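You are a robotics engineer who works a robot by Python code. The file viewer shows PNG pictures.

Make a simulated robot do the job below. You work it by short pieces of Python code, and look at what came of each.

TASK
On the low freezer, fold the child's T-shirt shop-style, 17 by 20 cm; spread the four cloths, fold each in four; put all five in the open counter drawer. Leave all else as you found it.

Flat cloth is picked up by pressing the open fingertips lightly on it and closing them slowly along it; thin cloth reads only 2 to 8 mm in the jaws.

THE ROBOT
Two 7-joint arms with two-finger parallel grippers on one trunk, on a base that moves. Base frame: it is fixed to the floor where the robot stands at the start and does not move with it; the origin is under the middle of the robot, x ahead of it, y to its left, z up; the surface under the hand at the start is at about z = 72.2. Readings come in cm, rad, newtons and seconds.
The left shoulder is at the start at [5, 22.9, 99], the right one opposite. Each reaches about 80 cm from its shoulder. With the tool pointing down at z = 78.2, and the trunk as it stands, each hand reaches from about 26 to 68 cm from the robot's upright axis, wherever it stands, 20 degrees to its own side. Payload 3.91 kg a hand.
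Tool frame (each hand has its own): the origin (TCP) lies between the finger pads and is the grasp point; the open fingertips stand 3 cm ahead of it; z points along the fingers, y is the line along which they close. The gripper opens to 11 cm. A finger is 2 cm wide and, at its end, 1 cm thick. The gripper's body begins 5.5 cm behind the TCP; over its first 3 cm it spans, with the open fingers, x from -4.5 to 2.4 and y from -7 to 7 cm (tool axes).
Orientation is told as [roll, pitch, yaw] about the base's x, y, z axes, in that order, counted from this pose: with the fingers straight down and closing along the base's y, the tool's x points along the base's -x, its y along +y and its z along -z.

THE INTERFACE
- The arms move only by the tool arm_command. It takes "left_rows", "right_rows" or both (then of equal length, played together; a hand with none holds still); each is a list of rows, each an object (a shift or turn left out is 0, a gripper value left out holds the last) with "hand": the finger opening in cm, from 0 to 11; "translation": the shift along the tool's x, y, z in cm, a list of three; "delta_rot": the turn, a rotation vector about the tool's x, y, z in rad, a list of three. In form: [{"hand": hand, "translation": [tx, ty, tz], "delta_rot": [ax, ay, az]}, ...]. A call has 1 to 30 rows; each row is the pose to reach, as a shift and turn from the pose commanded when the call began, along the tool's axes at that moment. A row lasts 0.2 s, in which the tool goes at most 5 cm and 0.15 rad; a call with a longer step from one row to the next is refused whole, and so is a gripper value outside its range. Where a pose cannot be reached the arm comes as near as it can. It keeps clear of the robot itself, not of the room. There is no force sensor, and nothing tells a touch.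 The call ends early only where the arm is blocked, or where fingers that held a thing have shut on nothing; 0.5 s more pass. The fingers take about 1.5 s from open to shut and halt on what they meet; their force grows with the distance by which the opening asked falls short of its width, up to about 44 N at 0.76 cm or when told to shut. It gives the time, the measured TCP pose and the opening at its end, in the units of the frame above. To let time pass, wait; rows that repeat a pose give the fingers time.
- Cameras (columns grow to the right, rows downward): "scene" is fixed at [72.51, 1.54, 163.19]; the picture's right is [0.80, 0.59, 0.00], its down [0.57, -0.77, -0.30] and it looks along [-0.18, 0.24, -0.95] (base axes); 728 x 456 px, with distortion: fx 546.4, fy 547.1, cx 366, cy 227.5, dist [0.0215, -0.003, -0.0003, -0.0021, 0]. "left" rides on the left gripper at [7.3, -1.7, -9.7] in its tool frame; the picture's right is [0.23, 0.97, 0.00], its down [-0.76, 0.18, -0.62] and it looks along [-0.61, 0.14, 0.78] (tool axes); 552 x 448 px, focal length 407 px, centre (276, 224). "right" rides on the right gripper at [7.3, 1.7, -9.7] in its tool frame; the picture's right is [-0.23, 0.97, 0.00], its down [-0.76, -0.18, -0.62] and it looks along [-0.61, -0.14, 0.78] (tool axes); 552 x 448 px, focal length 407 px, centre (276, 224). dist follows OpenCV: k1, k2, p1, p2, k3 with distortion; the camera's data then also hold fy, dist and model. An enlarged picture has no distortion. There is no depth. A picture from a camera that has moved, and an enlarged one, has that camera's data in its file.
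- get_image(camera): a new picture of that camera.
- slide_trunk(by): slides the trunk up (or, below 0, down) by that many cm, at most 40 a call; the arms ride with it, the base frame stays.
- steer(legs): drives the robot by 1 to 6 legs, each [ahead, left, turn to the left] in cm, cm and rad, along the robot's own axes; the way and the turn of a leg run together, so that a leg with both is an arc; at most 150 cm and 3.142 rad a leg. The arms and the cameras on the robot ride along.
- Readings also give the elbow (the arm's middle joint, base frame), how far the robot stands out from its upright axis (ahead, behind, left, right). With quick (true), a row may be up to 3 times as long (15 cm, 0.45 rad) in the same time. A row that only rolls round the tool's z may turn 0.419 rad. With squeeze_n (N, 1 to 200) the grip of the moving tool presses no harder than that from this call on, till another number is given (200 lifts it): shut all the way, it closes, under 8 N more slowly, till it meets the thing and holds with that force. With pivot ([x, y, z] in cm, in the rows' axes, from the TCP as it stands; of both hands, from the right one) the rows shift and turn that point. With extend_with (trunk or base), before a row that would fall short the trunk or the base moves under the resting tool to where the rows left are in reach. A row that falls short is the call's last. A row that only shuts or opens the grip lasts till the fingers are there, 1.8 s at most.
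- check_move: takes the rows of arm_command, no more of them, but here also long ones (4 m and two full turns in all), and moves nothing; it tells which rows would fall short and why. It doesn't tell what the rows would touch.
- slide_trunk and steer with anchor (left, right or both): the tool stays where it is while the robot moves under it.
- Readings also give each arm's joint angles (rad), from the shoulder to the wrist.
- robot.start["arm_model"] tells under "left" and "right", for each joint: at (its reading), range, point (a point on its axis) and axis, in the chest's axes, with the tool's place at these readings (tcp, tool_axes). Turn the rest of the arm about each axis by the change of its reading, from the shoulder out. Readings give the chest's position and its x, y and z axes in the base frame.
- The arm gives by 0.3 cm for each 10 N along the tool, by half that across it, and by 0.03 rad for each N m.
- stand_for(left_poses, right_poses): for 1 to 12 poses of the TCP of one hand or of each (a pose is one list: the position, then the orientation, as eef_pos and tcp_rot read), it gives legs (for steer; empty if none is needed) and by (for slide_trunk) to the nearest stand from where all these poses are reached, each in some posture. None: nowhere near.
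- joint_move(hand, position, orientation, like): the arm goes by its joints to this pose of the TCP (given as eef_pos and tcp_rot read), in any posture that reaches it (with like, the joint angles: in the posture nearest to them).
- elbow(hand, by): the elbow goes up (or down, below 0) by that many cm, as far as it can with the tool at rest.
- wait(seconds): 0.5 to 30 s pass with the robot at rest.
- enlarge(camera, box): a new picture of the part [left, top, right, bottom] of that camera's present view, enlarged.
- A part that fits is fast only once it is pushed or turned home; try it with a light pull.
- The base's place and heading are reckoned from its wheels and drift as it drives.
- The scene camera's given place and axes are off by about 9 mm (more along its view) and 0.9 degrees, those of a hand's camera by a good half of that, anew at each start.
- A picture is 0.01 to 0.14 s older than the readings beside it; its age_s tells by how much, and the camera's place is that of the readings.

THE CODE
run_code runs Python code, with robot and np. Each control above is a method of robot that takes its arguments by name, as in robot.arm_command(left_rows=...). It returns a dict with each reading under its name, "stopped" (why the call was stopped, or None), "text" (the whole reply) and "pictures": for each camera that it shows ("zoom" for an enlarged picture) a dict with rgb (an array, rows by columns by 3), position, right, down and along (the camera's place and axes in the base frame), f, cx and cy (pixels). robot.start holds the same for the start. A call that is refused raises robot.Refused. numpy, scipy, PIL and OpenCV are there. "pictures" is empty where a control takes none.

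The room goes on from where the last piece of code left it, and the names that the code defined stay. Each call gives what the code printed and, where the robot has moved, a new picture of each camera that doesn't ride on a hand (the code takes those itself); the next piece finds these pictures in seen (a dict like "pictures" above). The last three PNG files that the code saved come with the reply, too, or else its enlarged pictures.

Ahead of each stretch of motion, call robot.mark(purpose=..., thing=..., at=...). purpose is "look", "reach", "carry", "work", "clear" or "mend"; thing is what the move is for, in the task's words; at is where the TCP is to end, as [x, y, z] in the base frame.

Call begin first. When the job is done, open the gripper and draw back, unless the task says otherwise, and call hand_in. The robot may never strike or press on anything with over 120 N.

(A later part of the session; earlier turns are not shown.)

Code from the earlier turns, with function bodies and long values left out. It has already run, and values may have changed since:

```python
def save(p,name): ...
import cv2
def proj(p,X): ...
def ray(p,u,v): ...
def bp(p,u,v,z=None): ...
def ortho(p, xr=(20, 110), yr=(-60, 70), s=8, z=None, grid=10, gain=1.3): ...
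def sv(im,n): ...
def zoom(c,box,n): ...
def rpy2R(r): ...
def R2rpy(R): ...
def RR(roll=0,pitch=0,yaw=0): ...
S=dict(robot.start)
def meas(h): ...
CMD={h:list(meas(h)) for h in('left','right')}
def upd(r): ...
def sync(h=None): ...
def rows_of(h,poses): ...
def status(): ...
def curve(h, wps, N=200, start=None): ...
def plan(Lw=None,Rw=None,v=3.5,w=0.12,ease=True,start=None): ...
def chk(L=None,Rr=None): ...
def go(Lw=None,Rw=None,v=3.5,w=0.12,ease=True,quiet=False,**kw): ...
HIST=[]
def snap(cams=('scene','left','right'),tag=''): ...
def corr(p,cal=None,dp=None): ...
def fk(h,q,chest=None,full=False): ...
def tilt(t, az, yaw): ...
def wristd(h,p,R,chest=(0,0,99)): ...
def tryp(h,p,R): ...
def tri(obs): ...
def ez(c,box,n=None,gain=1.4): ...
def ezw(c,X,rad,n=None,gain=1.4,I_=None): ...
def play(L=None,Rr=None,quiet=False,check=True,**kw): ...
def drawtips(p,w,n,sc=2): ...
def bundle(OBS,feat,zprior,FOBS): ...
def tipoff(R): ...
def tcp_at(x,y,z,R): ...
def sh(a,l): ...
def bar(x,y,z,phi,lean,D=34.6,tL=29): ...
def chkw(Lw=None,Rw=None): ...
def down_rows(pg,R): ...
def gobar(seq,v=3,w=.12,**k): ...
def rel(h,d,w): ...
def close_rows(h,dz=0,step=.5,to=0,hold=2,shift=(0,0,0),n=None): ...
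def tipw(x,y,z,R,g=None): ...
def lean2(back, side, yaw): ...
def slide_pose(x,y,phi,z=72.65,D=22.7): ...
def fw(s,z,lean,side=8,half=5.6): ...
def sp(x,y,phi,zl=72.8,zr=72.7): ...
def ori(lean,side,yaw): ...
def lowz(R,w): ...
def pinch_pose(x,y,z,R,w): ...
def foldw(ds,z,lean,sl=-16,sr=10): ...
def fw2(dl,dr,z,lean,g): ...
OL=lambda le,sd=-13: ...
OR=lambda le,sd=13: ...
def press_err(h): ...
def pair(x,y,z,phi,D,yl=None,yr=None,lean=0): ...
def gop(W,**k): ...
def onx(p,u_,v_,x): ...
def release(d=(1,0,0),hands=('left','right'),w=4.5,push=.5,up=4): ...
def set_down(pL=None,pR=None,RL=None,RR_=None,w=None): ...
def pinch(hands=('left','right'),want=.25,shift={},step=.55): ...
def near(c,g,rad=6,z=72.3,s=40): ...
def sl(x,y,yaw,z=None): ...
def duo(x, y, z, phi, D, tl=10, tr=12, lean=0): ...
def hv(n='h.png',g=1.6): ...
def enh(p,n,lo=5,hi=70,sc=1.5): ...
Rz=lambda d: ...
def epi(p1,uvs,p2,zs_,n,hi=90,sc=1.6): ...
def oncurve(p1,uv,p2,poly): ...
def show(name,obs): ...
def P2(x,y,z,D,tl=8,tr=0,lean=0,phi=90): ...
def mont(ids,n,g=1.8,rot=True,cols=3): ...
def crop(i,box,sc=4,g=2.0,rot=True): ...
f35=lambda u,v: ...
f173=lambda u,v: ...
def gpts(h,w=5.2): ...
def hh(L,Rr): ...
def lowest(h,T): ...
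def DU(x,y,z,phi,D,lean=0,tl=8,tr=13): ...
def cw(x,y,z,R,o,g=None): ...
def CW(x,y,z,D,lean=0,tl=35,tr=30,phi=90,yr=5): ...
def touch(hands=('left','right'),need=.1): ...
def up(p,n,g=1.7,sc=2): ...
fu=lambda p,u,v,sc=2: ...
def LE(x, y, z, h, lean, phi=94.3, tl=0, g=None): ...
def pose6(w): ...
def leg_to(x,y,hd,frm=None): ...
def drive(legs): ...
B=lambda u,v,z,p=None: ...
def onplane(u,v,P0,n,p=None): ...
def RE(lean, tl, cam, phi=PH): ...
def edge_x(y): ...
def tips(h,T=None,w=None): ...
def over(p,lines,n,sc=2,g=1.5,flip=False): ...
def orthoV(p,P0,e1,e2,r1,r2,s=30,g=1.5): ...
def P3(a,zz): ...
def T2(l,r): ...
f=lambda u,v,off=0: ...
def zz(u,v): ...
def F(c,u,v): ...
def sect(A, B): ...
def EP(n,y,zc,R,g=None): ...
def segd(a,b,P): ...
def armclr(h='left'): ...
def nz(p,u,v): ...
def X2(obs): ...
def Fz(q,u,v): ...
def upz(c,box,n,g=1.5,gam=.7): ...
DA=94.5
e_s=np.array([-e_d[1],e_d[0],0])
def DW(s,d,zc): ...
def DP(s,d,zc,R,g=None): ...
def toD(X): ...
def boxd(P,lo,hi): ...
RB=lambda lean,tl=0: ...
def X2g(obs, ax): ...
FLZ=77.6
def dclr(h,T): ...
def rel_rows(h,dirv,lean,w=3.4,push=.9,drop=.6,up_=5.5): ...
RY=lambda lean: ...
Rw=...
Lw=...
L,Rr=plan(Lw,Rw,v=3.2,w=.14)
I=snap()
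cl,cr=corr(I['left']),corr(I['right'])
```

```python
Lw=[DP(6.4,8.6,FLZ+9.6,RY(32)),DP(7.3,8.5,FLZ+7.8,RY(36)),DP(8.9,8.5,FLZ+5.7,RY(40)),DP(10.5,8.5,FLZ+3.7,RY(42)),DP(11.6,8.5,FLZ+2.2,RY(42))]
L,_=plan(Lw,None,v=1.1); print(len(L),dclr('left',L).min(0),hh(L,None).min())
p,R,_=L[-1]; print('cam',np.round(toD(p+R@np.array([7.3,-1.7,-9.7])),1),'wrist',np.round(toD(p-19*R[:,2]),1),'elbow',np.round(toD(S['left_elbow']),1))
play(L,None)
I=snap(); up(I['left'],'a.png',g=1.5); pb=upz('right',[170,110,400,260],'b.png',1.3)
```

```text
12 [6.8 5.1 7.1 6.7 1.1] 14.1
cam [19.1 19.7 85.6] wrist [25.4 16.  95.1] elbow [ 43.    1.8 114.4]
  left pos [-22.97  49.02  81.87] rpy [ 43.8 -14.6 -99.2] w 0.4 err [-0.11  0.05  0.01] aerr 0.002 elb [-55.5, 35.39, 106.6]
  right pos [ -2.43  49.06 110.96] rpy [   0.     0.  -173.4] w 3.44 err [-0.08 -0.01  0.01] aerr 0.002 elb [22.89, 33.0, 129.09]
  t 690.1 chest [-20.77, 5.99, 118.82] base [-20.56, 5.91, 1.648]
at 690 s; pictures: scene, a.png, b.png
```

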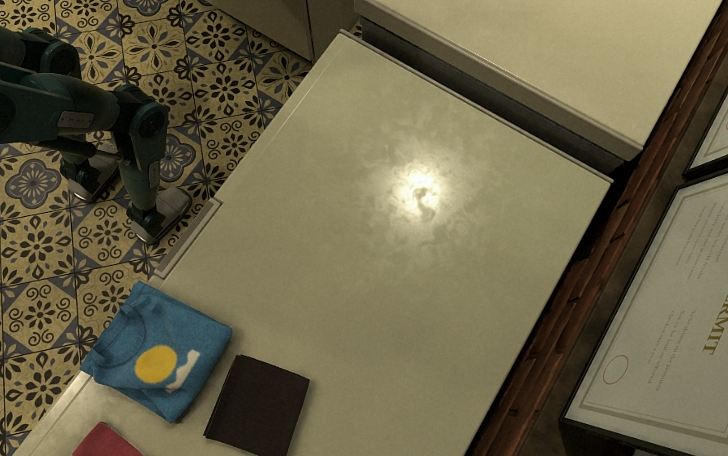

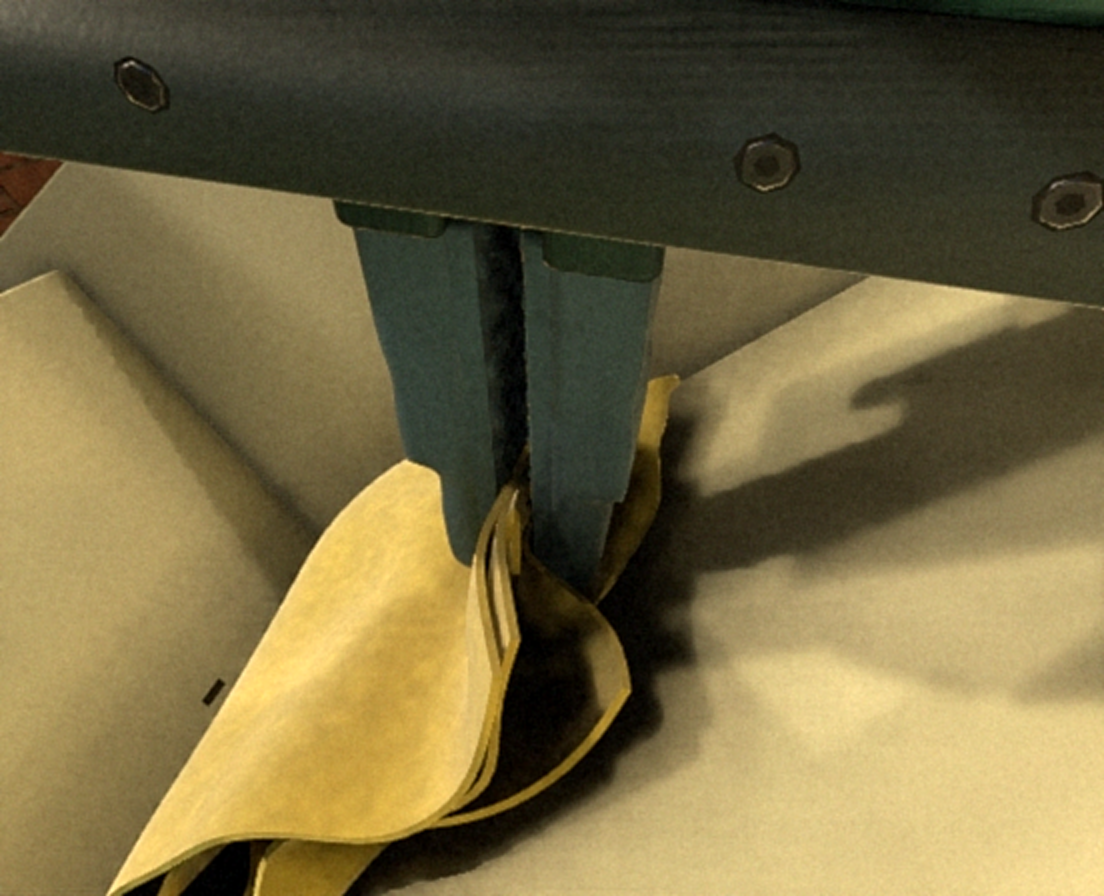

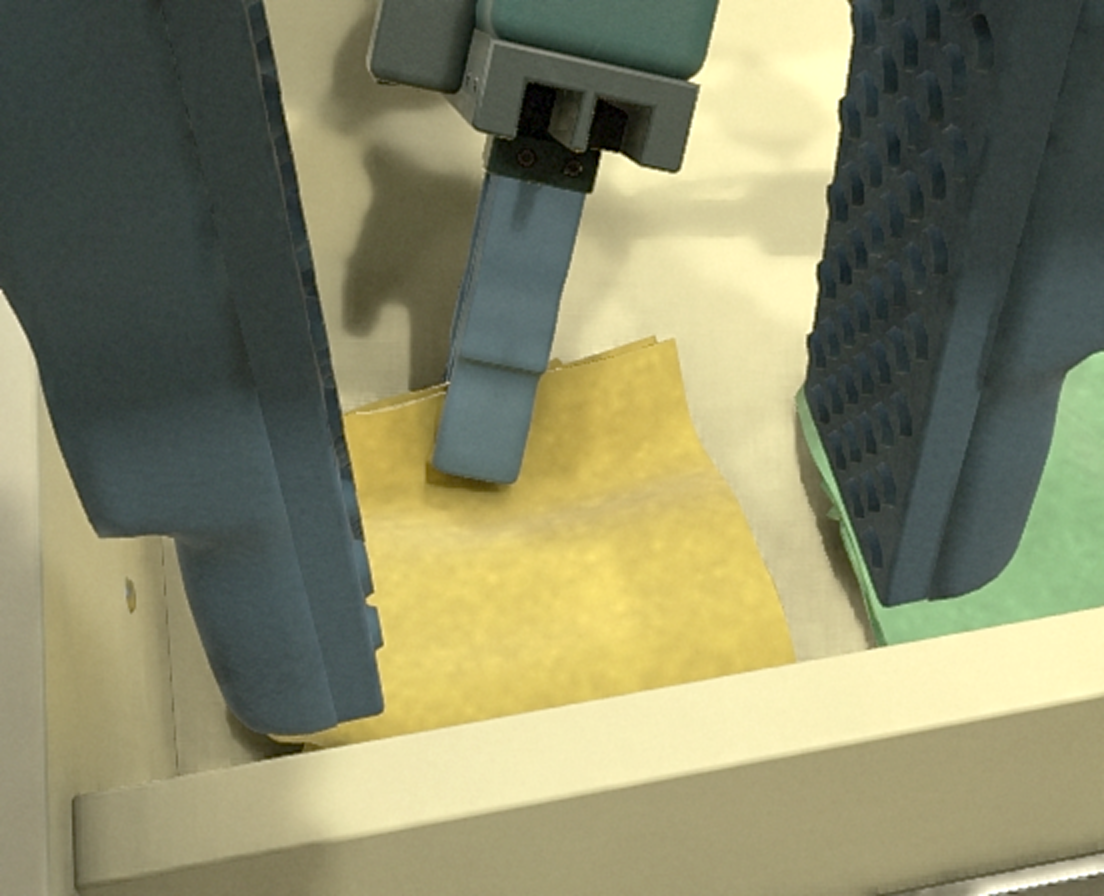

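```python
cl=corr(I['left'])
for zc in(78.5,79.3,80): print(zc,[np.round(toD(bp(*F(cl,u,v),zc))[:2],1).tolist() for u,v in((110,893),(220,710),(330,520),(230,838),(400,835))])
def armD(h):
    p,R=meas(h); wr=toD(p-19*R[:,2]); e=toD(S[h+'_elbow']); P=wr+np.linspace(0,1,30)[:,None]*(e-wr)
    return np.round([boxd(P,(-8.5,-1.8,73),(39.5,0,91.9)).min(),boxd(P,(-1.4,0,76),(0.2,60,90.3)).min(),boxd(P,(37,0,76),(38.7,60,90.3)).min(),boxd(P,(-8,29.7,92),(90,90,96.1)).min()],1)
print(armD('left'))
p,R=CMD['left']; pre=[(p+e_s*.5+[0,0,-.15],R,None)]
sv_=CMD['left']; CMD['left']=[pre[0][0]+e_s*.3,R]
T=pre+rel_rows('left',e_s,42,drop=.45,push=.8,up_=5.5); CMD['left']=sv_
print(dclr('left',T))
```

```text
78.5 [[-0.1, 12.4], [-1.2, 6.9], [-3.8, -3.8], [3.9, 12.0], [9.4, 13.3]]
79.3 [[2.2, 13.3], [1.3, 8.5], [-1.0, -1.0], [5.8, 13.0], [10.6, 14.1]]
80 [[4.3, 14.1], [3.4, 9.9], [1.4, 1.5], [7.4, 13.8], [11.7, 14.8]]
[11.5 25.8  9.7 13.7]
[[ 6.8 10.8  6.6  7.7  1. ]
 [ 6.8 11.3  5.9  7.8  0.5]
 [ 6.8 11.2  5.8  7.8  0.4]
 [ 6.8 11.4  5.7  7.6  0.4]
 [ 6.8 11.7  5.5  7.5  0.5]
 [ 6.8 12.1  5.3  7.4  0.8]
 [ 6.8 12.5  5.9  7.   2. ]
 [ 6.8 12.6  7.   6.9  3.8]
 [ 7.1 12.6  7.2  6.9  5.9]]
at 690 s; pictures: none, as the robot has not moved
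```

```python
robot.mark(purpose='clear',thing='yellow cloth',at=list(np.round(DW(17,9.5,88),1)))
pre=[DP(12.0,8.5,FLZ+2.05,RY(38.5)),DP(12.4,8.5,FLZ+1.9,RY(35))]
sv_=CMD['left']; CMD['left']=[pre[-1][0],pre[-1][1]]
T=pre+rel_rows('left',e_s,35,drop=.25,push=.8,up_=5.5); CMD['left']=sv_
print(dclr('left',T).min(0))
play(T,None); print(armD('left'))
I=snap(); up(I['left'],'a.png',g=1.5); pb=upz('right',[170,110,400,260],'b.png',1.3)
```

```text
[ 6.8 10.5  7.8  6.9  0.6]
  left pos [-26.37  48.71  87.91] rpy [ 36.5 -16.3 -97.2] w 3.42 err [-0.07  0.01  0.03] aerr 0.003 elb [-58.6, 35.8, 112.2]
  right pos [ -2.43  49.04 110.91] rpy [   0.     0.  -173.4] w 3.44 err [-0.08 -0.03 -0.04] aerr 0.002 elb [22.89, 33.0, 129.09]
  t 692.6 chest [-20.77, 5.98, 118.83] base [-20.56, 5.91, 1.648]
[17.2 29.6 15.1 15.1]
at 693 s; pictures: scene, a.png, b.png
```

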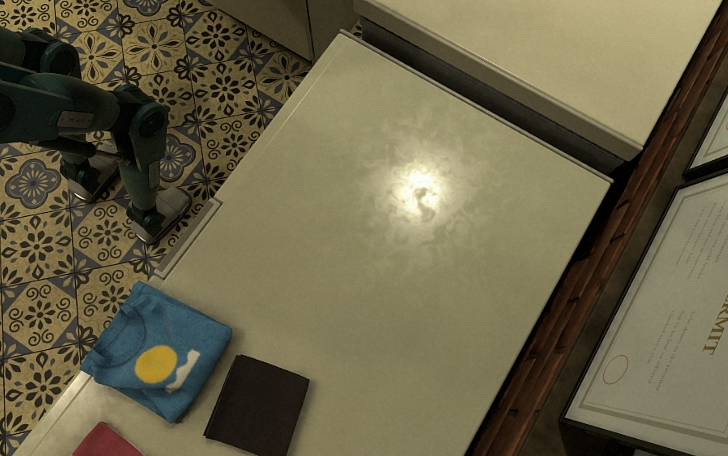

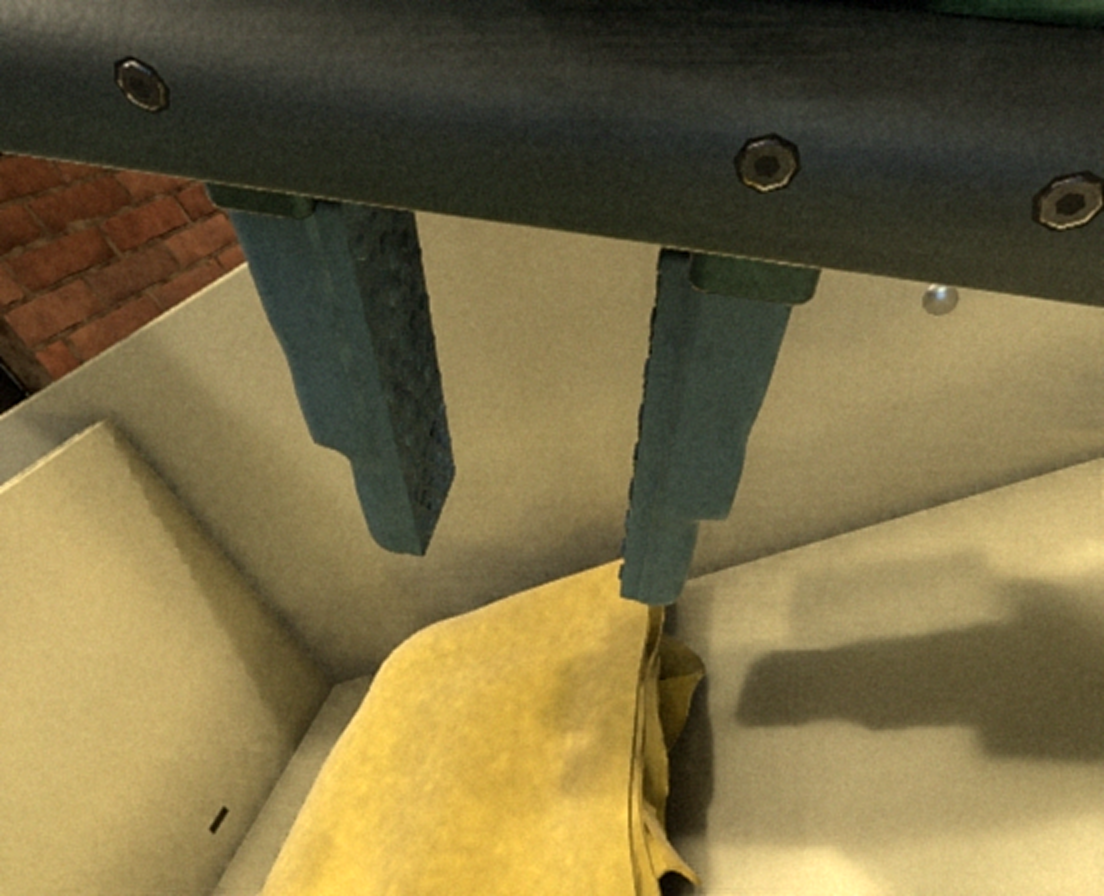

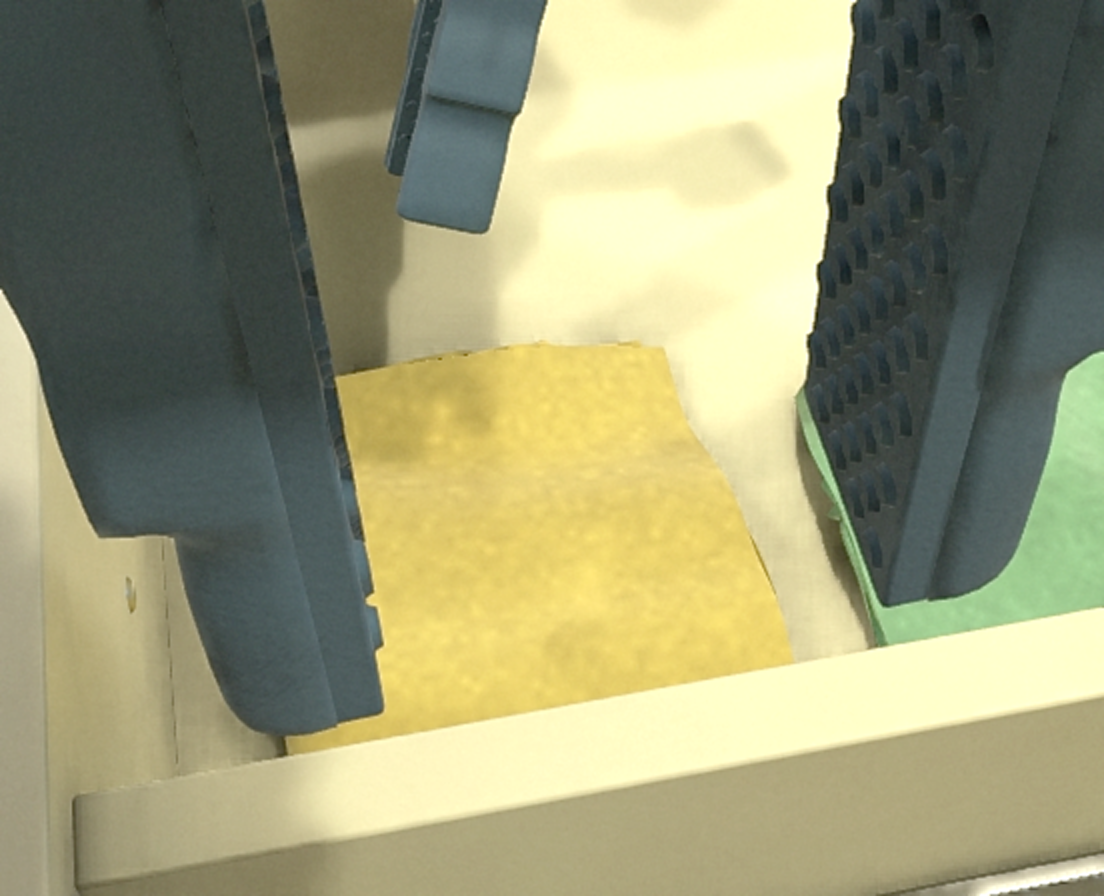

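```python
pa=upz('left',[150,0,330,170],'a.png',1.7,gam=.6); pa2=upz('left',[180,0,260,70],'b.png',1.7,gam=.6); pa3=upz('left',[180,65,260,150],'c.png',1.7,gam=.6)
```

```text
at 693 s; pictures: a.png, b.png, c.png
```

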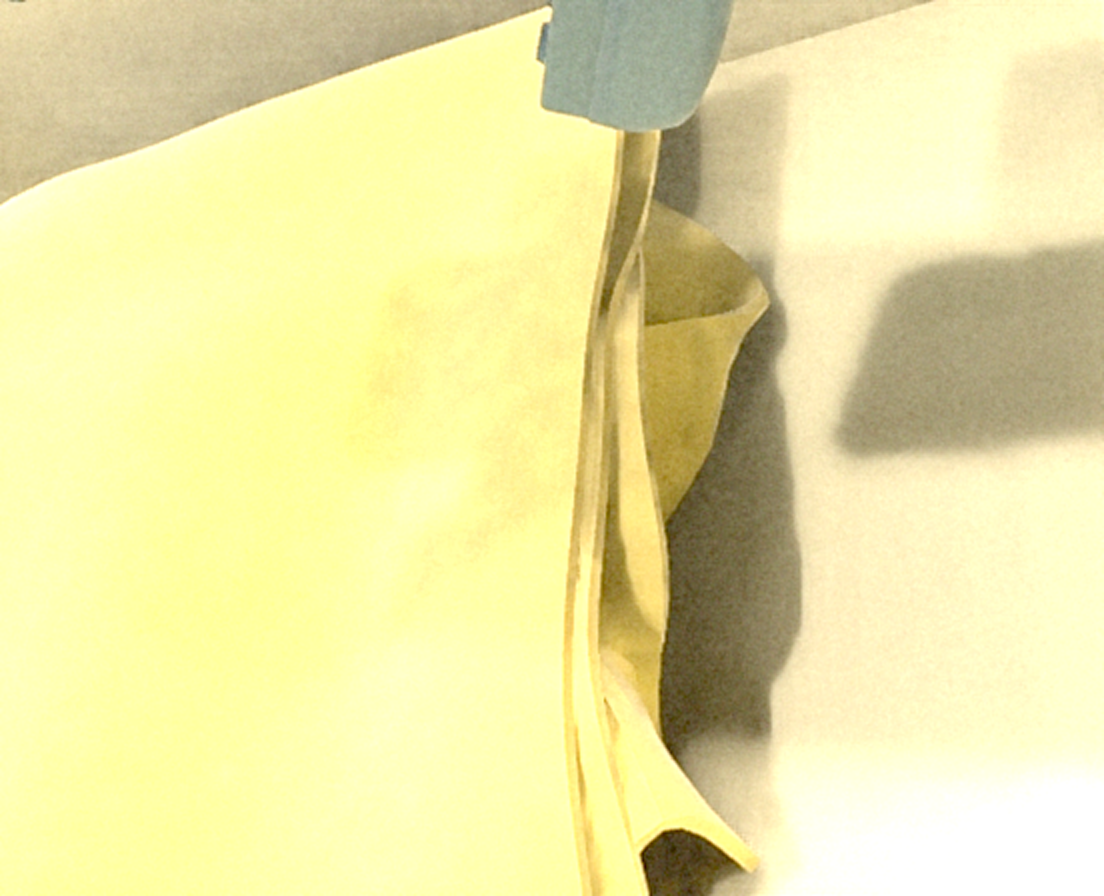

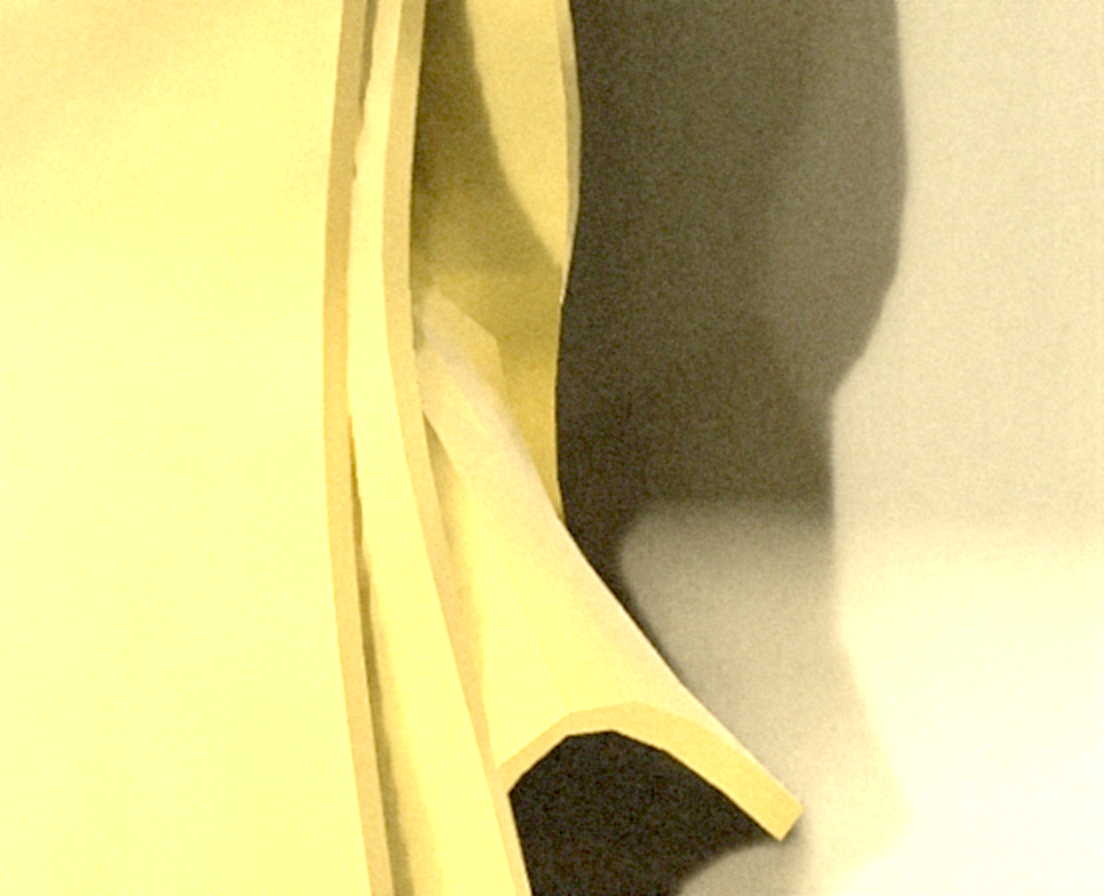

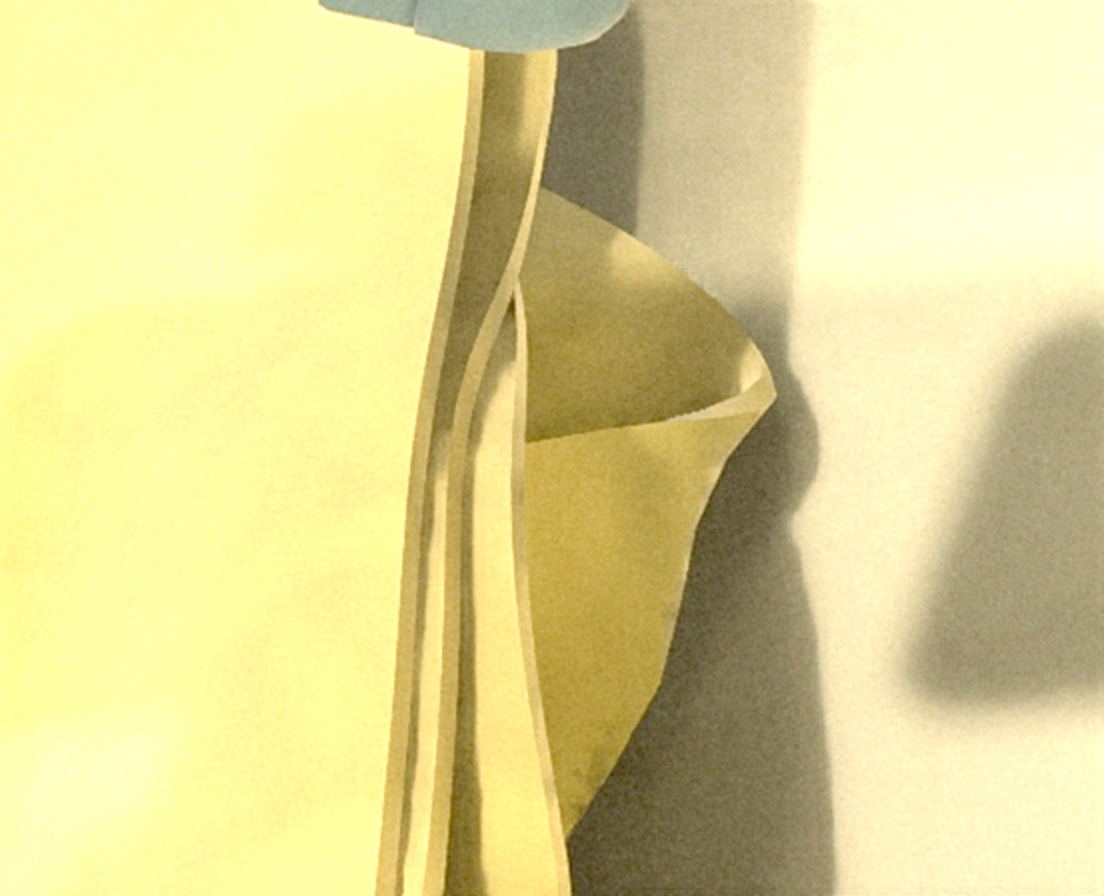

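```python
robot.mark(purpose='look',thing='open end of the yellow cloth',at=list(np.round(DW(22,11,86),1)))
Lw=[DP(19,10,86,RE(18,20,'L',DA+35),5),DP(21,11,84,RE(0,22,'L',DA+90),6.5)]
L,_=plan(Lw,None,v=2.5,w=.14); print(len(L),dclr('left',L).min(0),hh(L,None).min())
play(L,None); print(armD('left'))
I=snap(); up(I['left'],'a.png',g=1.5)
```

```text
13 [ 3.2 12.8  2.5  7.   6. ] 23.4
  left pos [-31.64  49.82  86.69] rpy [  0.1 -22.1   4.6] w 6.46 err [-0.04  0.04 -0.05] aerr 0.004 elb [-60.21, 35.6, 120.4]
  right pos [ -2.43  49.06 110.94] rpy [   0.     0.  -173.4] w 3.44 err [-0.08 -0.01 -0.01] aerr 0.002 elb [22.9, 32.89, 129.41]
  t 695.5 chest [-20.77, 6.0, 118.81] base [-20.56, 5.92, 1.648]
[16.6 32.3 16.  20.4]
at 696 s; pictures: scene, a.png
```

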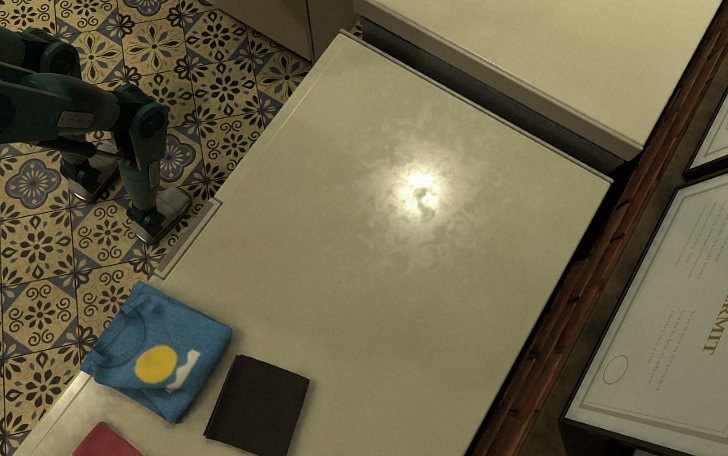

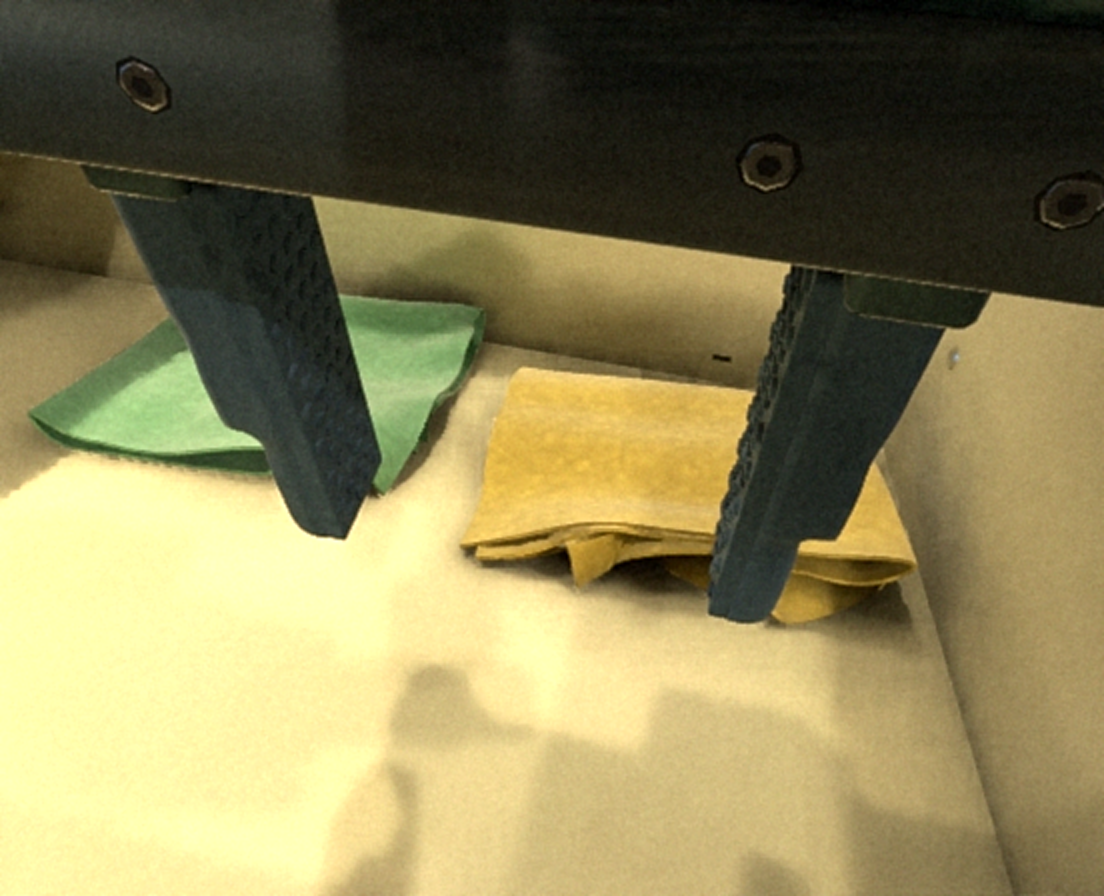

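```python
pb1=upz('left',[180,110,330,230],'a.png',1.45,gam=.55); pb2=upz('left',[80,100,200,200],'b.png',1.45,gam=.55); pb3=upz('left',[200,140,290,200],'c.png',1.6,gam=.45)
```

```text
at 696 s; pictures: a.png, b.png, c.png
```

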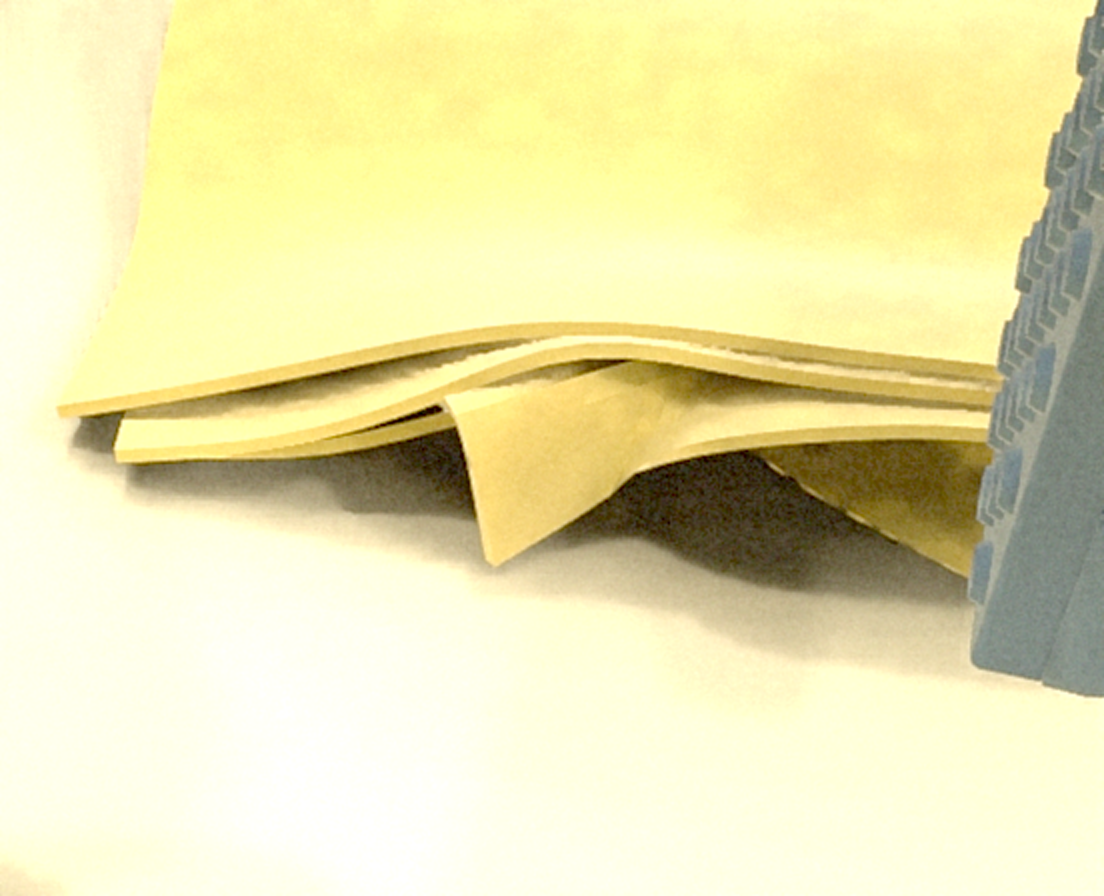

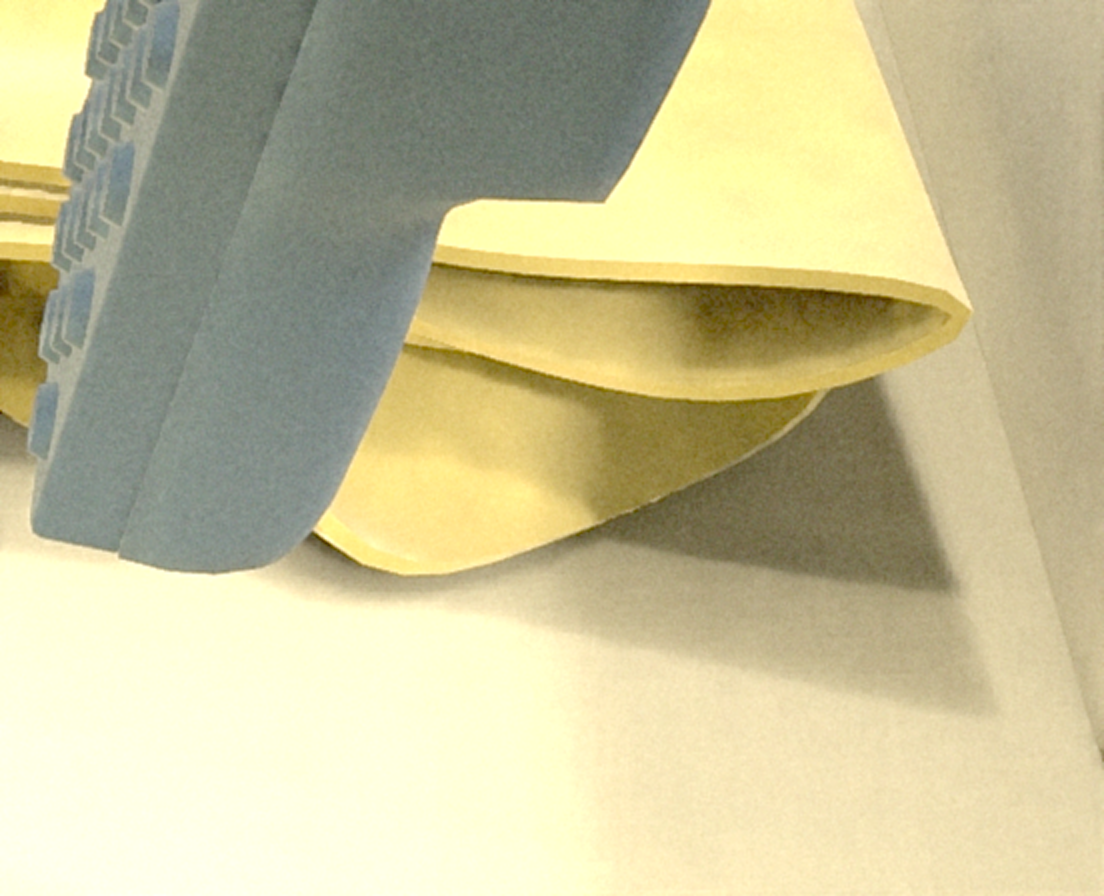

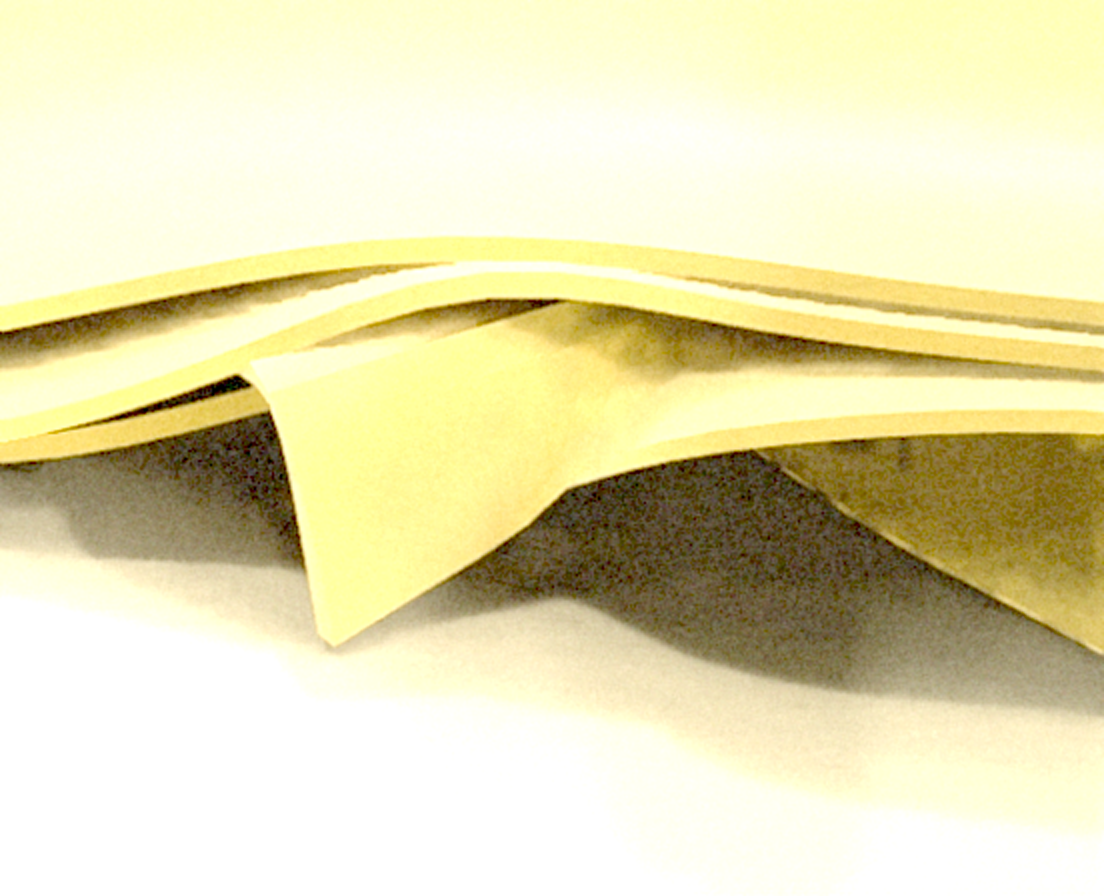

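```python
A3,A2,A1=corr(pa3),corr(pa2),corr(pa); B1,B2,B3=corr(pb1),corr(pb2),corr(pb3)
def sectD(A,B,fn=None):
    for a in A:
        best=None
        for b0,b1 in zip(B[:-1],B[1:]):
            for t in np.linspace(0,1,41):
                b=(b0[0],b0[1]*(1-t)+b1[1]*t,b0[2]*(1-t)+b1[2]*t)
                X,e=tri([a,b]); e_=np.linalg.norm(np.cross(X-a[0]['position'],ray(*a)))
                if best is None or e_<best[0]: best=(e_,X,b[1:])
        print('   ',np.round((fn or toD)(best[1]),2),round(best[0],2))
print('camA',np.round(toD(A3['position']),1),'camB',np.round(toD(B1['position']),1))
hemA=[Fz(A3,*q) for q in((540,188),(640,245),(730,320),(772,390),(720,408),(527,442))]
print('hem'); sectD([Fz(B2,*q) for q in((820,398),(650,500),(420,572),(325,525))]+[Fz(B1,*q) for q in((965,575),(860,522),(762,457))],hemA)
print('as silhouette on floor'); print([np.round(toD(bp(*Fz(A3,u,v),FLZ+.2))[:2],1).tolist() for u,v in((772,395),(715,480),(665,680),(572,830))])
print([np.round(toD(bp(*Fz(B1,u,v),FLZ+.2))[:2],1).tolist() for u,v in((965,575),(860,522),(762,457))])
print('layer3 corner',np.round(toD(tri([Fz(A2,792,822),Fz(B1,495,563)])[0]),2),tri([Fz(A2,792,822),Fz(B1,495,563)])[1])
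L1A=[Fz(A1,*q) for q in((620,135),(603,280),(580,420),(568,620),(572,780),(588,893))]
print('layer1 hem'); sectD([Fz(B1,*q) for q in((400,345),(570,328),(750,350),(995,375))]+[Fz(B2,*q) for q in((450,257),(700,270))],L1A)
L3A=[Fz(A3,*q) for q in((518,290),(518,500),(535,700),(562,890))]
print('layer3 hem'); sectD([Fz(B1,*q) for q in((700,448),(850,433),(985,435))],L3A+[Fz(A3,575,1000),Fz(A3,565,1200)])
```

```text
camA [22.4 20.1 92. ] camB [33.   8.8 92.7]
hem
    [13.38  2.5  78.33] 0.4
    [14.08  3.36 78.28] 0.0
    [15.08  4.78 78.17] 0.0
    [15.45  5.45 78.73] 0.04
    [16.41  7.26 80.08] 0.3
    [16.79  8.01 80.7 ] 0.36
    [17.13  8.71 81.33] 0.36
as silhouette on floor
[[14.9, 4.4], [14.6, 4.9], [14.5, 6.1], [14.1, 6.8]]
[[14.0, 7.2], [13.6, 8.0], [13.0, 8.9]]
layer3 corner [15.47 10.65 78.28] [0.05, 0.05]
layer1 hem
    [14.91 11.63 79.65] 0.02
    [14.73 10.41 79.95] 0.0
    [14.53  9.08 79.92] 0.0
    [14.5   7.31 80.09] 0.0
    [14.42  4.99 80.01] 0.0
    [14.06  3.56 79.8 ] 0.18
layer3 hem
    [15.12  9.31 79.39] 0.0
    [15.05  8.27 79.72] 0.0
    [14.9   7.32 79.83] 0.0
at 696 s; pictures: none, as the robot has not moved
```

```python
for zc in(78.3,78.8,79.3,79.6): print(zc,'A',np.round(toD(bp(*Fz(A3,527,442),zc))[:2],2),'B',[np.round(toD(bp(*Fz(B3,u,v),zc))[:2],2).tolist() for u,v in((262,400),(100,440),(0,457))],'L2corner',np.round(toD(bp(*Fz(B1,118,455),zc))[:2],2),'L1corner',np.round(toD(bp(*Fz(B1,60,410),zc))[:2],2))
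Rz=corr(pb); print(np.round(toD(tri([Fz(Rz,664,348),Fz(B1,60,410)])[0]),2),np.round(toD(tri([Fz(Rz,637,342),Fz(B1,118,455)])[0]),2))
p=ez('left',[200,140,300,200]); g=p['rgb'][::-1,::-1].astype(float); g=cv2.GaussianBlur(g,(0,0),2.0); sv(cv2.resize(np.clip((g/70.)**.9*255,0,255).astype(np.uint8),None,fx=2,fy=2,interpolation=cv2.INTER_CUBIC),'a.png')
Hl=[q for q in HIST if q['cam']=='left']; q=Hl[-3]
sv(cv2.resize(np.clip((q['rgb'][::-1,::-1][200:448,60:400]/255.)**.6*380,0,255).astype(np.uint8),None,fx=3.4,fy=3.4,interpolation=cv2.INTER_CUBIC),'b.png')
```

```text
78.3 A [13.87  4.87] B [[13.92, 11.33], [14.47, 12.0], [14.74, 12.41]] L2corner [15.19 13.7 ] L1corner [14.79 14.29]
78.8 A [14.19  5.43] B [[14.58, 11.24], [15.11, 11.89], [15.37, 12.29]] L2corner [15.81 13.53] L1corner [15.42 14.11]
79.3 A [14.5   5.98] B [[15.24, 11.15], [15.75, 11.78], [16.0, 12.17]] L2corner [16.42 13.36] L1corner [16.05 13.92]
79.6 A [14.69  6.32] B [[15.64, 11.1], [16.13, 11.71], [16.38, 12.09]] L2corner [16.79 13.26] L1corner [16.43 13.8 ]
[15.26 14.15 78.67] [15.62 13.54 78.64]
at 696 s; pictures: a.png, b.png
```

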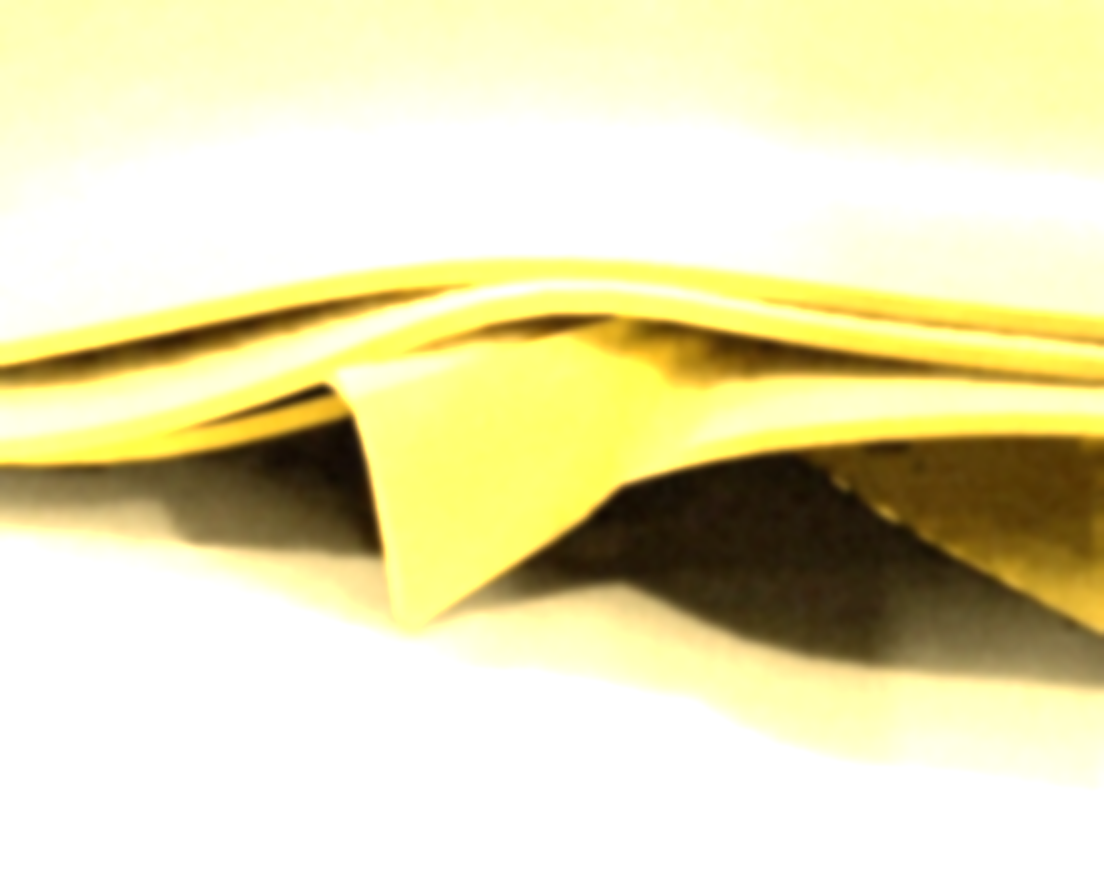

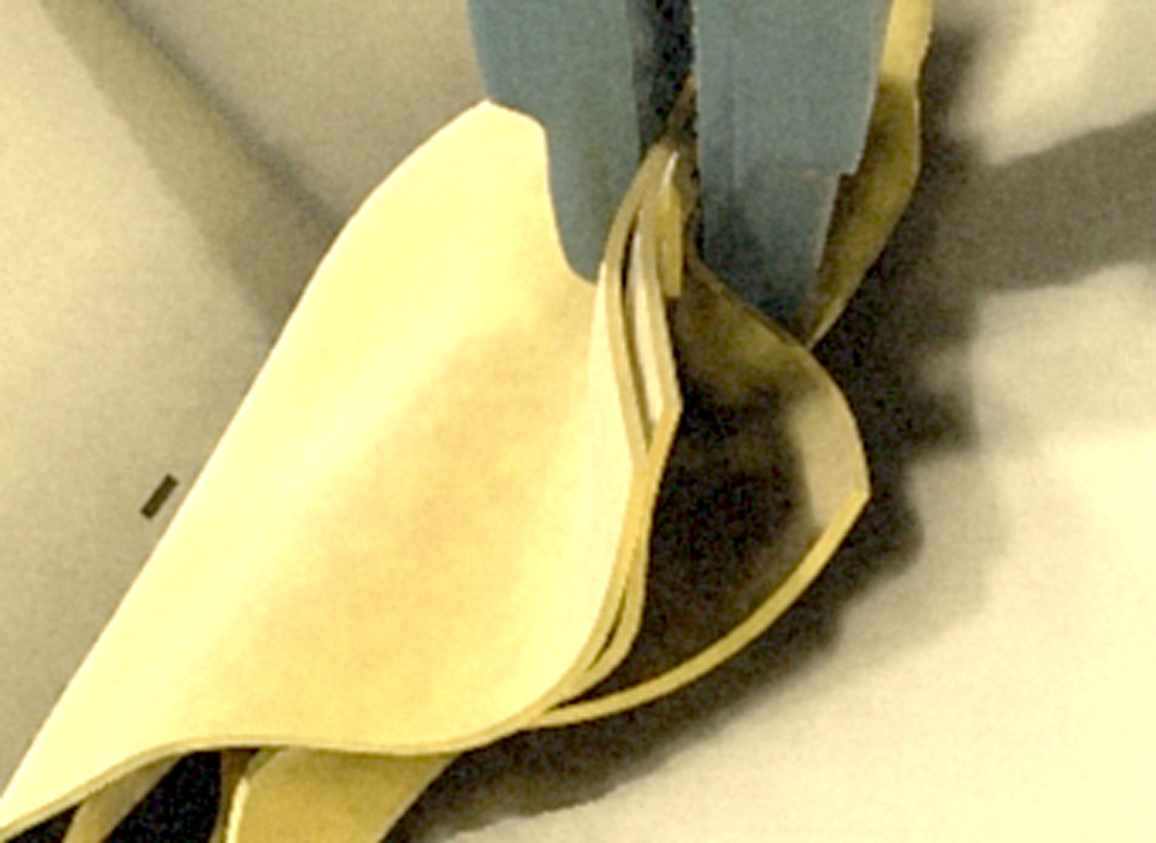

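```python
robot.mark(purpose='reach',thing="folded child's T-shirt",at=[38,-6.5,77])
Lw=[DP(22,11,92,RE(0,17,'L',DA+90),5),DP(24,10,102,RE(0,10,'L',DA+90),4)]
L,_=plan(Lw,None,v=3.8); print(len(L),dclr('left',L).min(0))
play(L,None,quiet=True)
I=snap(); up(I['left'],'a.png',g=1.3); D1=I
r=drive([leg_to(-10.5,-17,8)])
I=snap(); up(I['left'],'b.png',g=1.4); up(I['right'],'c.png',g=1.2)
```

```text
6 [ 4.  20.   3.7 11.7  7.4]
None cut short: leg 1
  left pos [ 30.95  -0.83 104.92] rpy [  0.   -9.9 -81.7] w 4.1 err [0. 0. 0.] aerr 0.000 elb [12.38, 25.1, 131.4]
  right pos [ 33.56 -32.31 110.97] rpy [  0.    0.  100.5] w 3.44 err [0. 0. 0.] aerr 0.000 elb [19.11, -58.7, 129.4]
  t 701.3 chest [-10.63, -16.91, 118.87] base [-10.51, -16.77, 0.149]
at 701 s; pictures: scene, a.png, b.png, c.png
```

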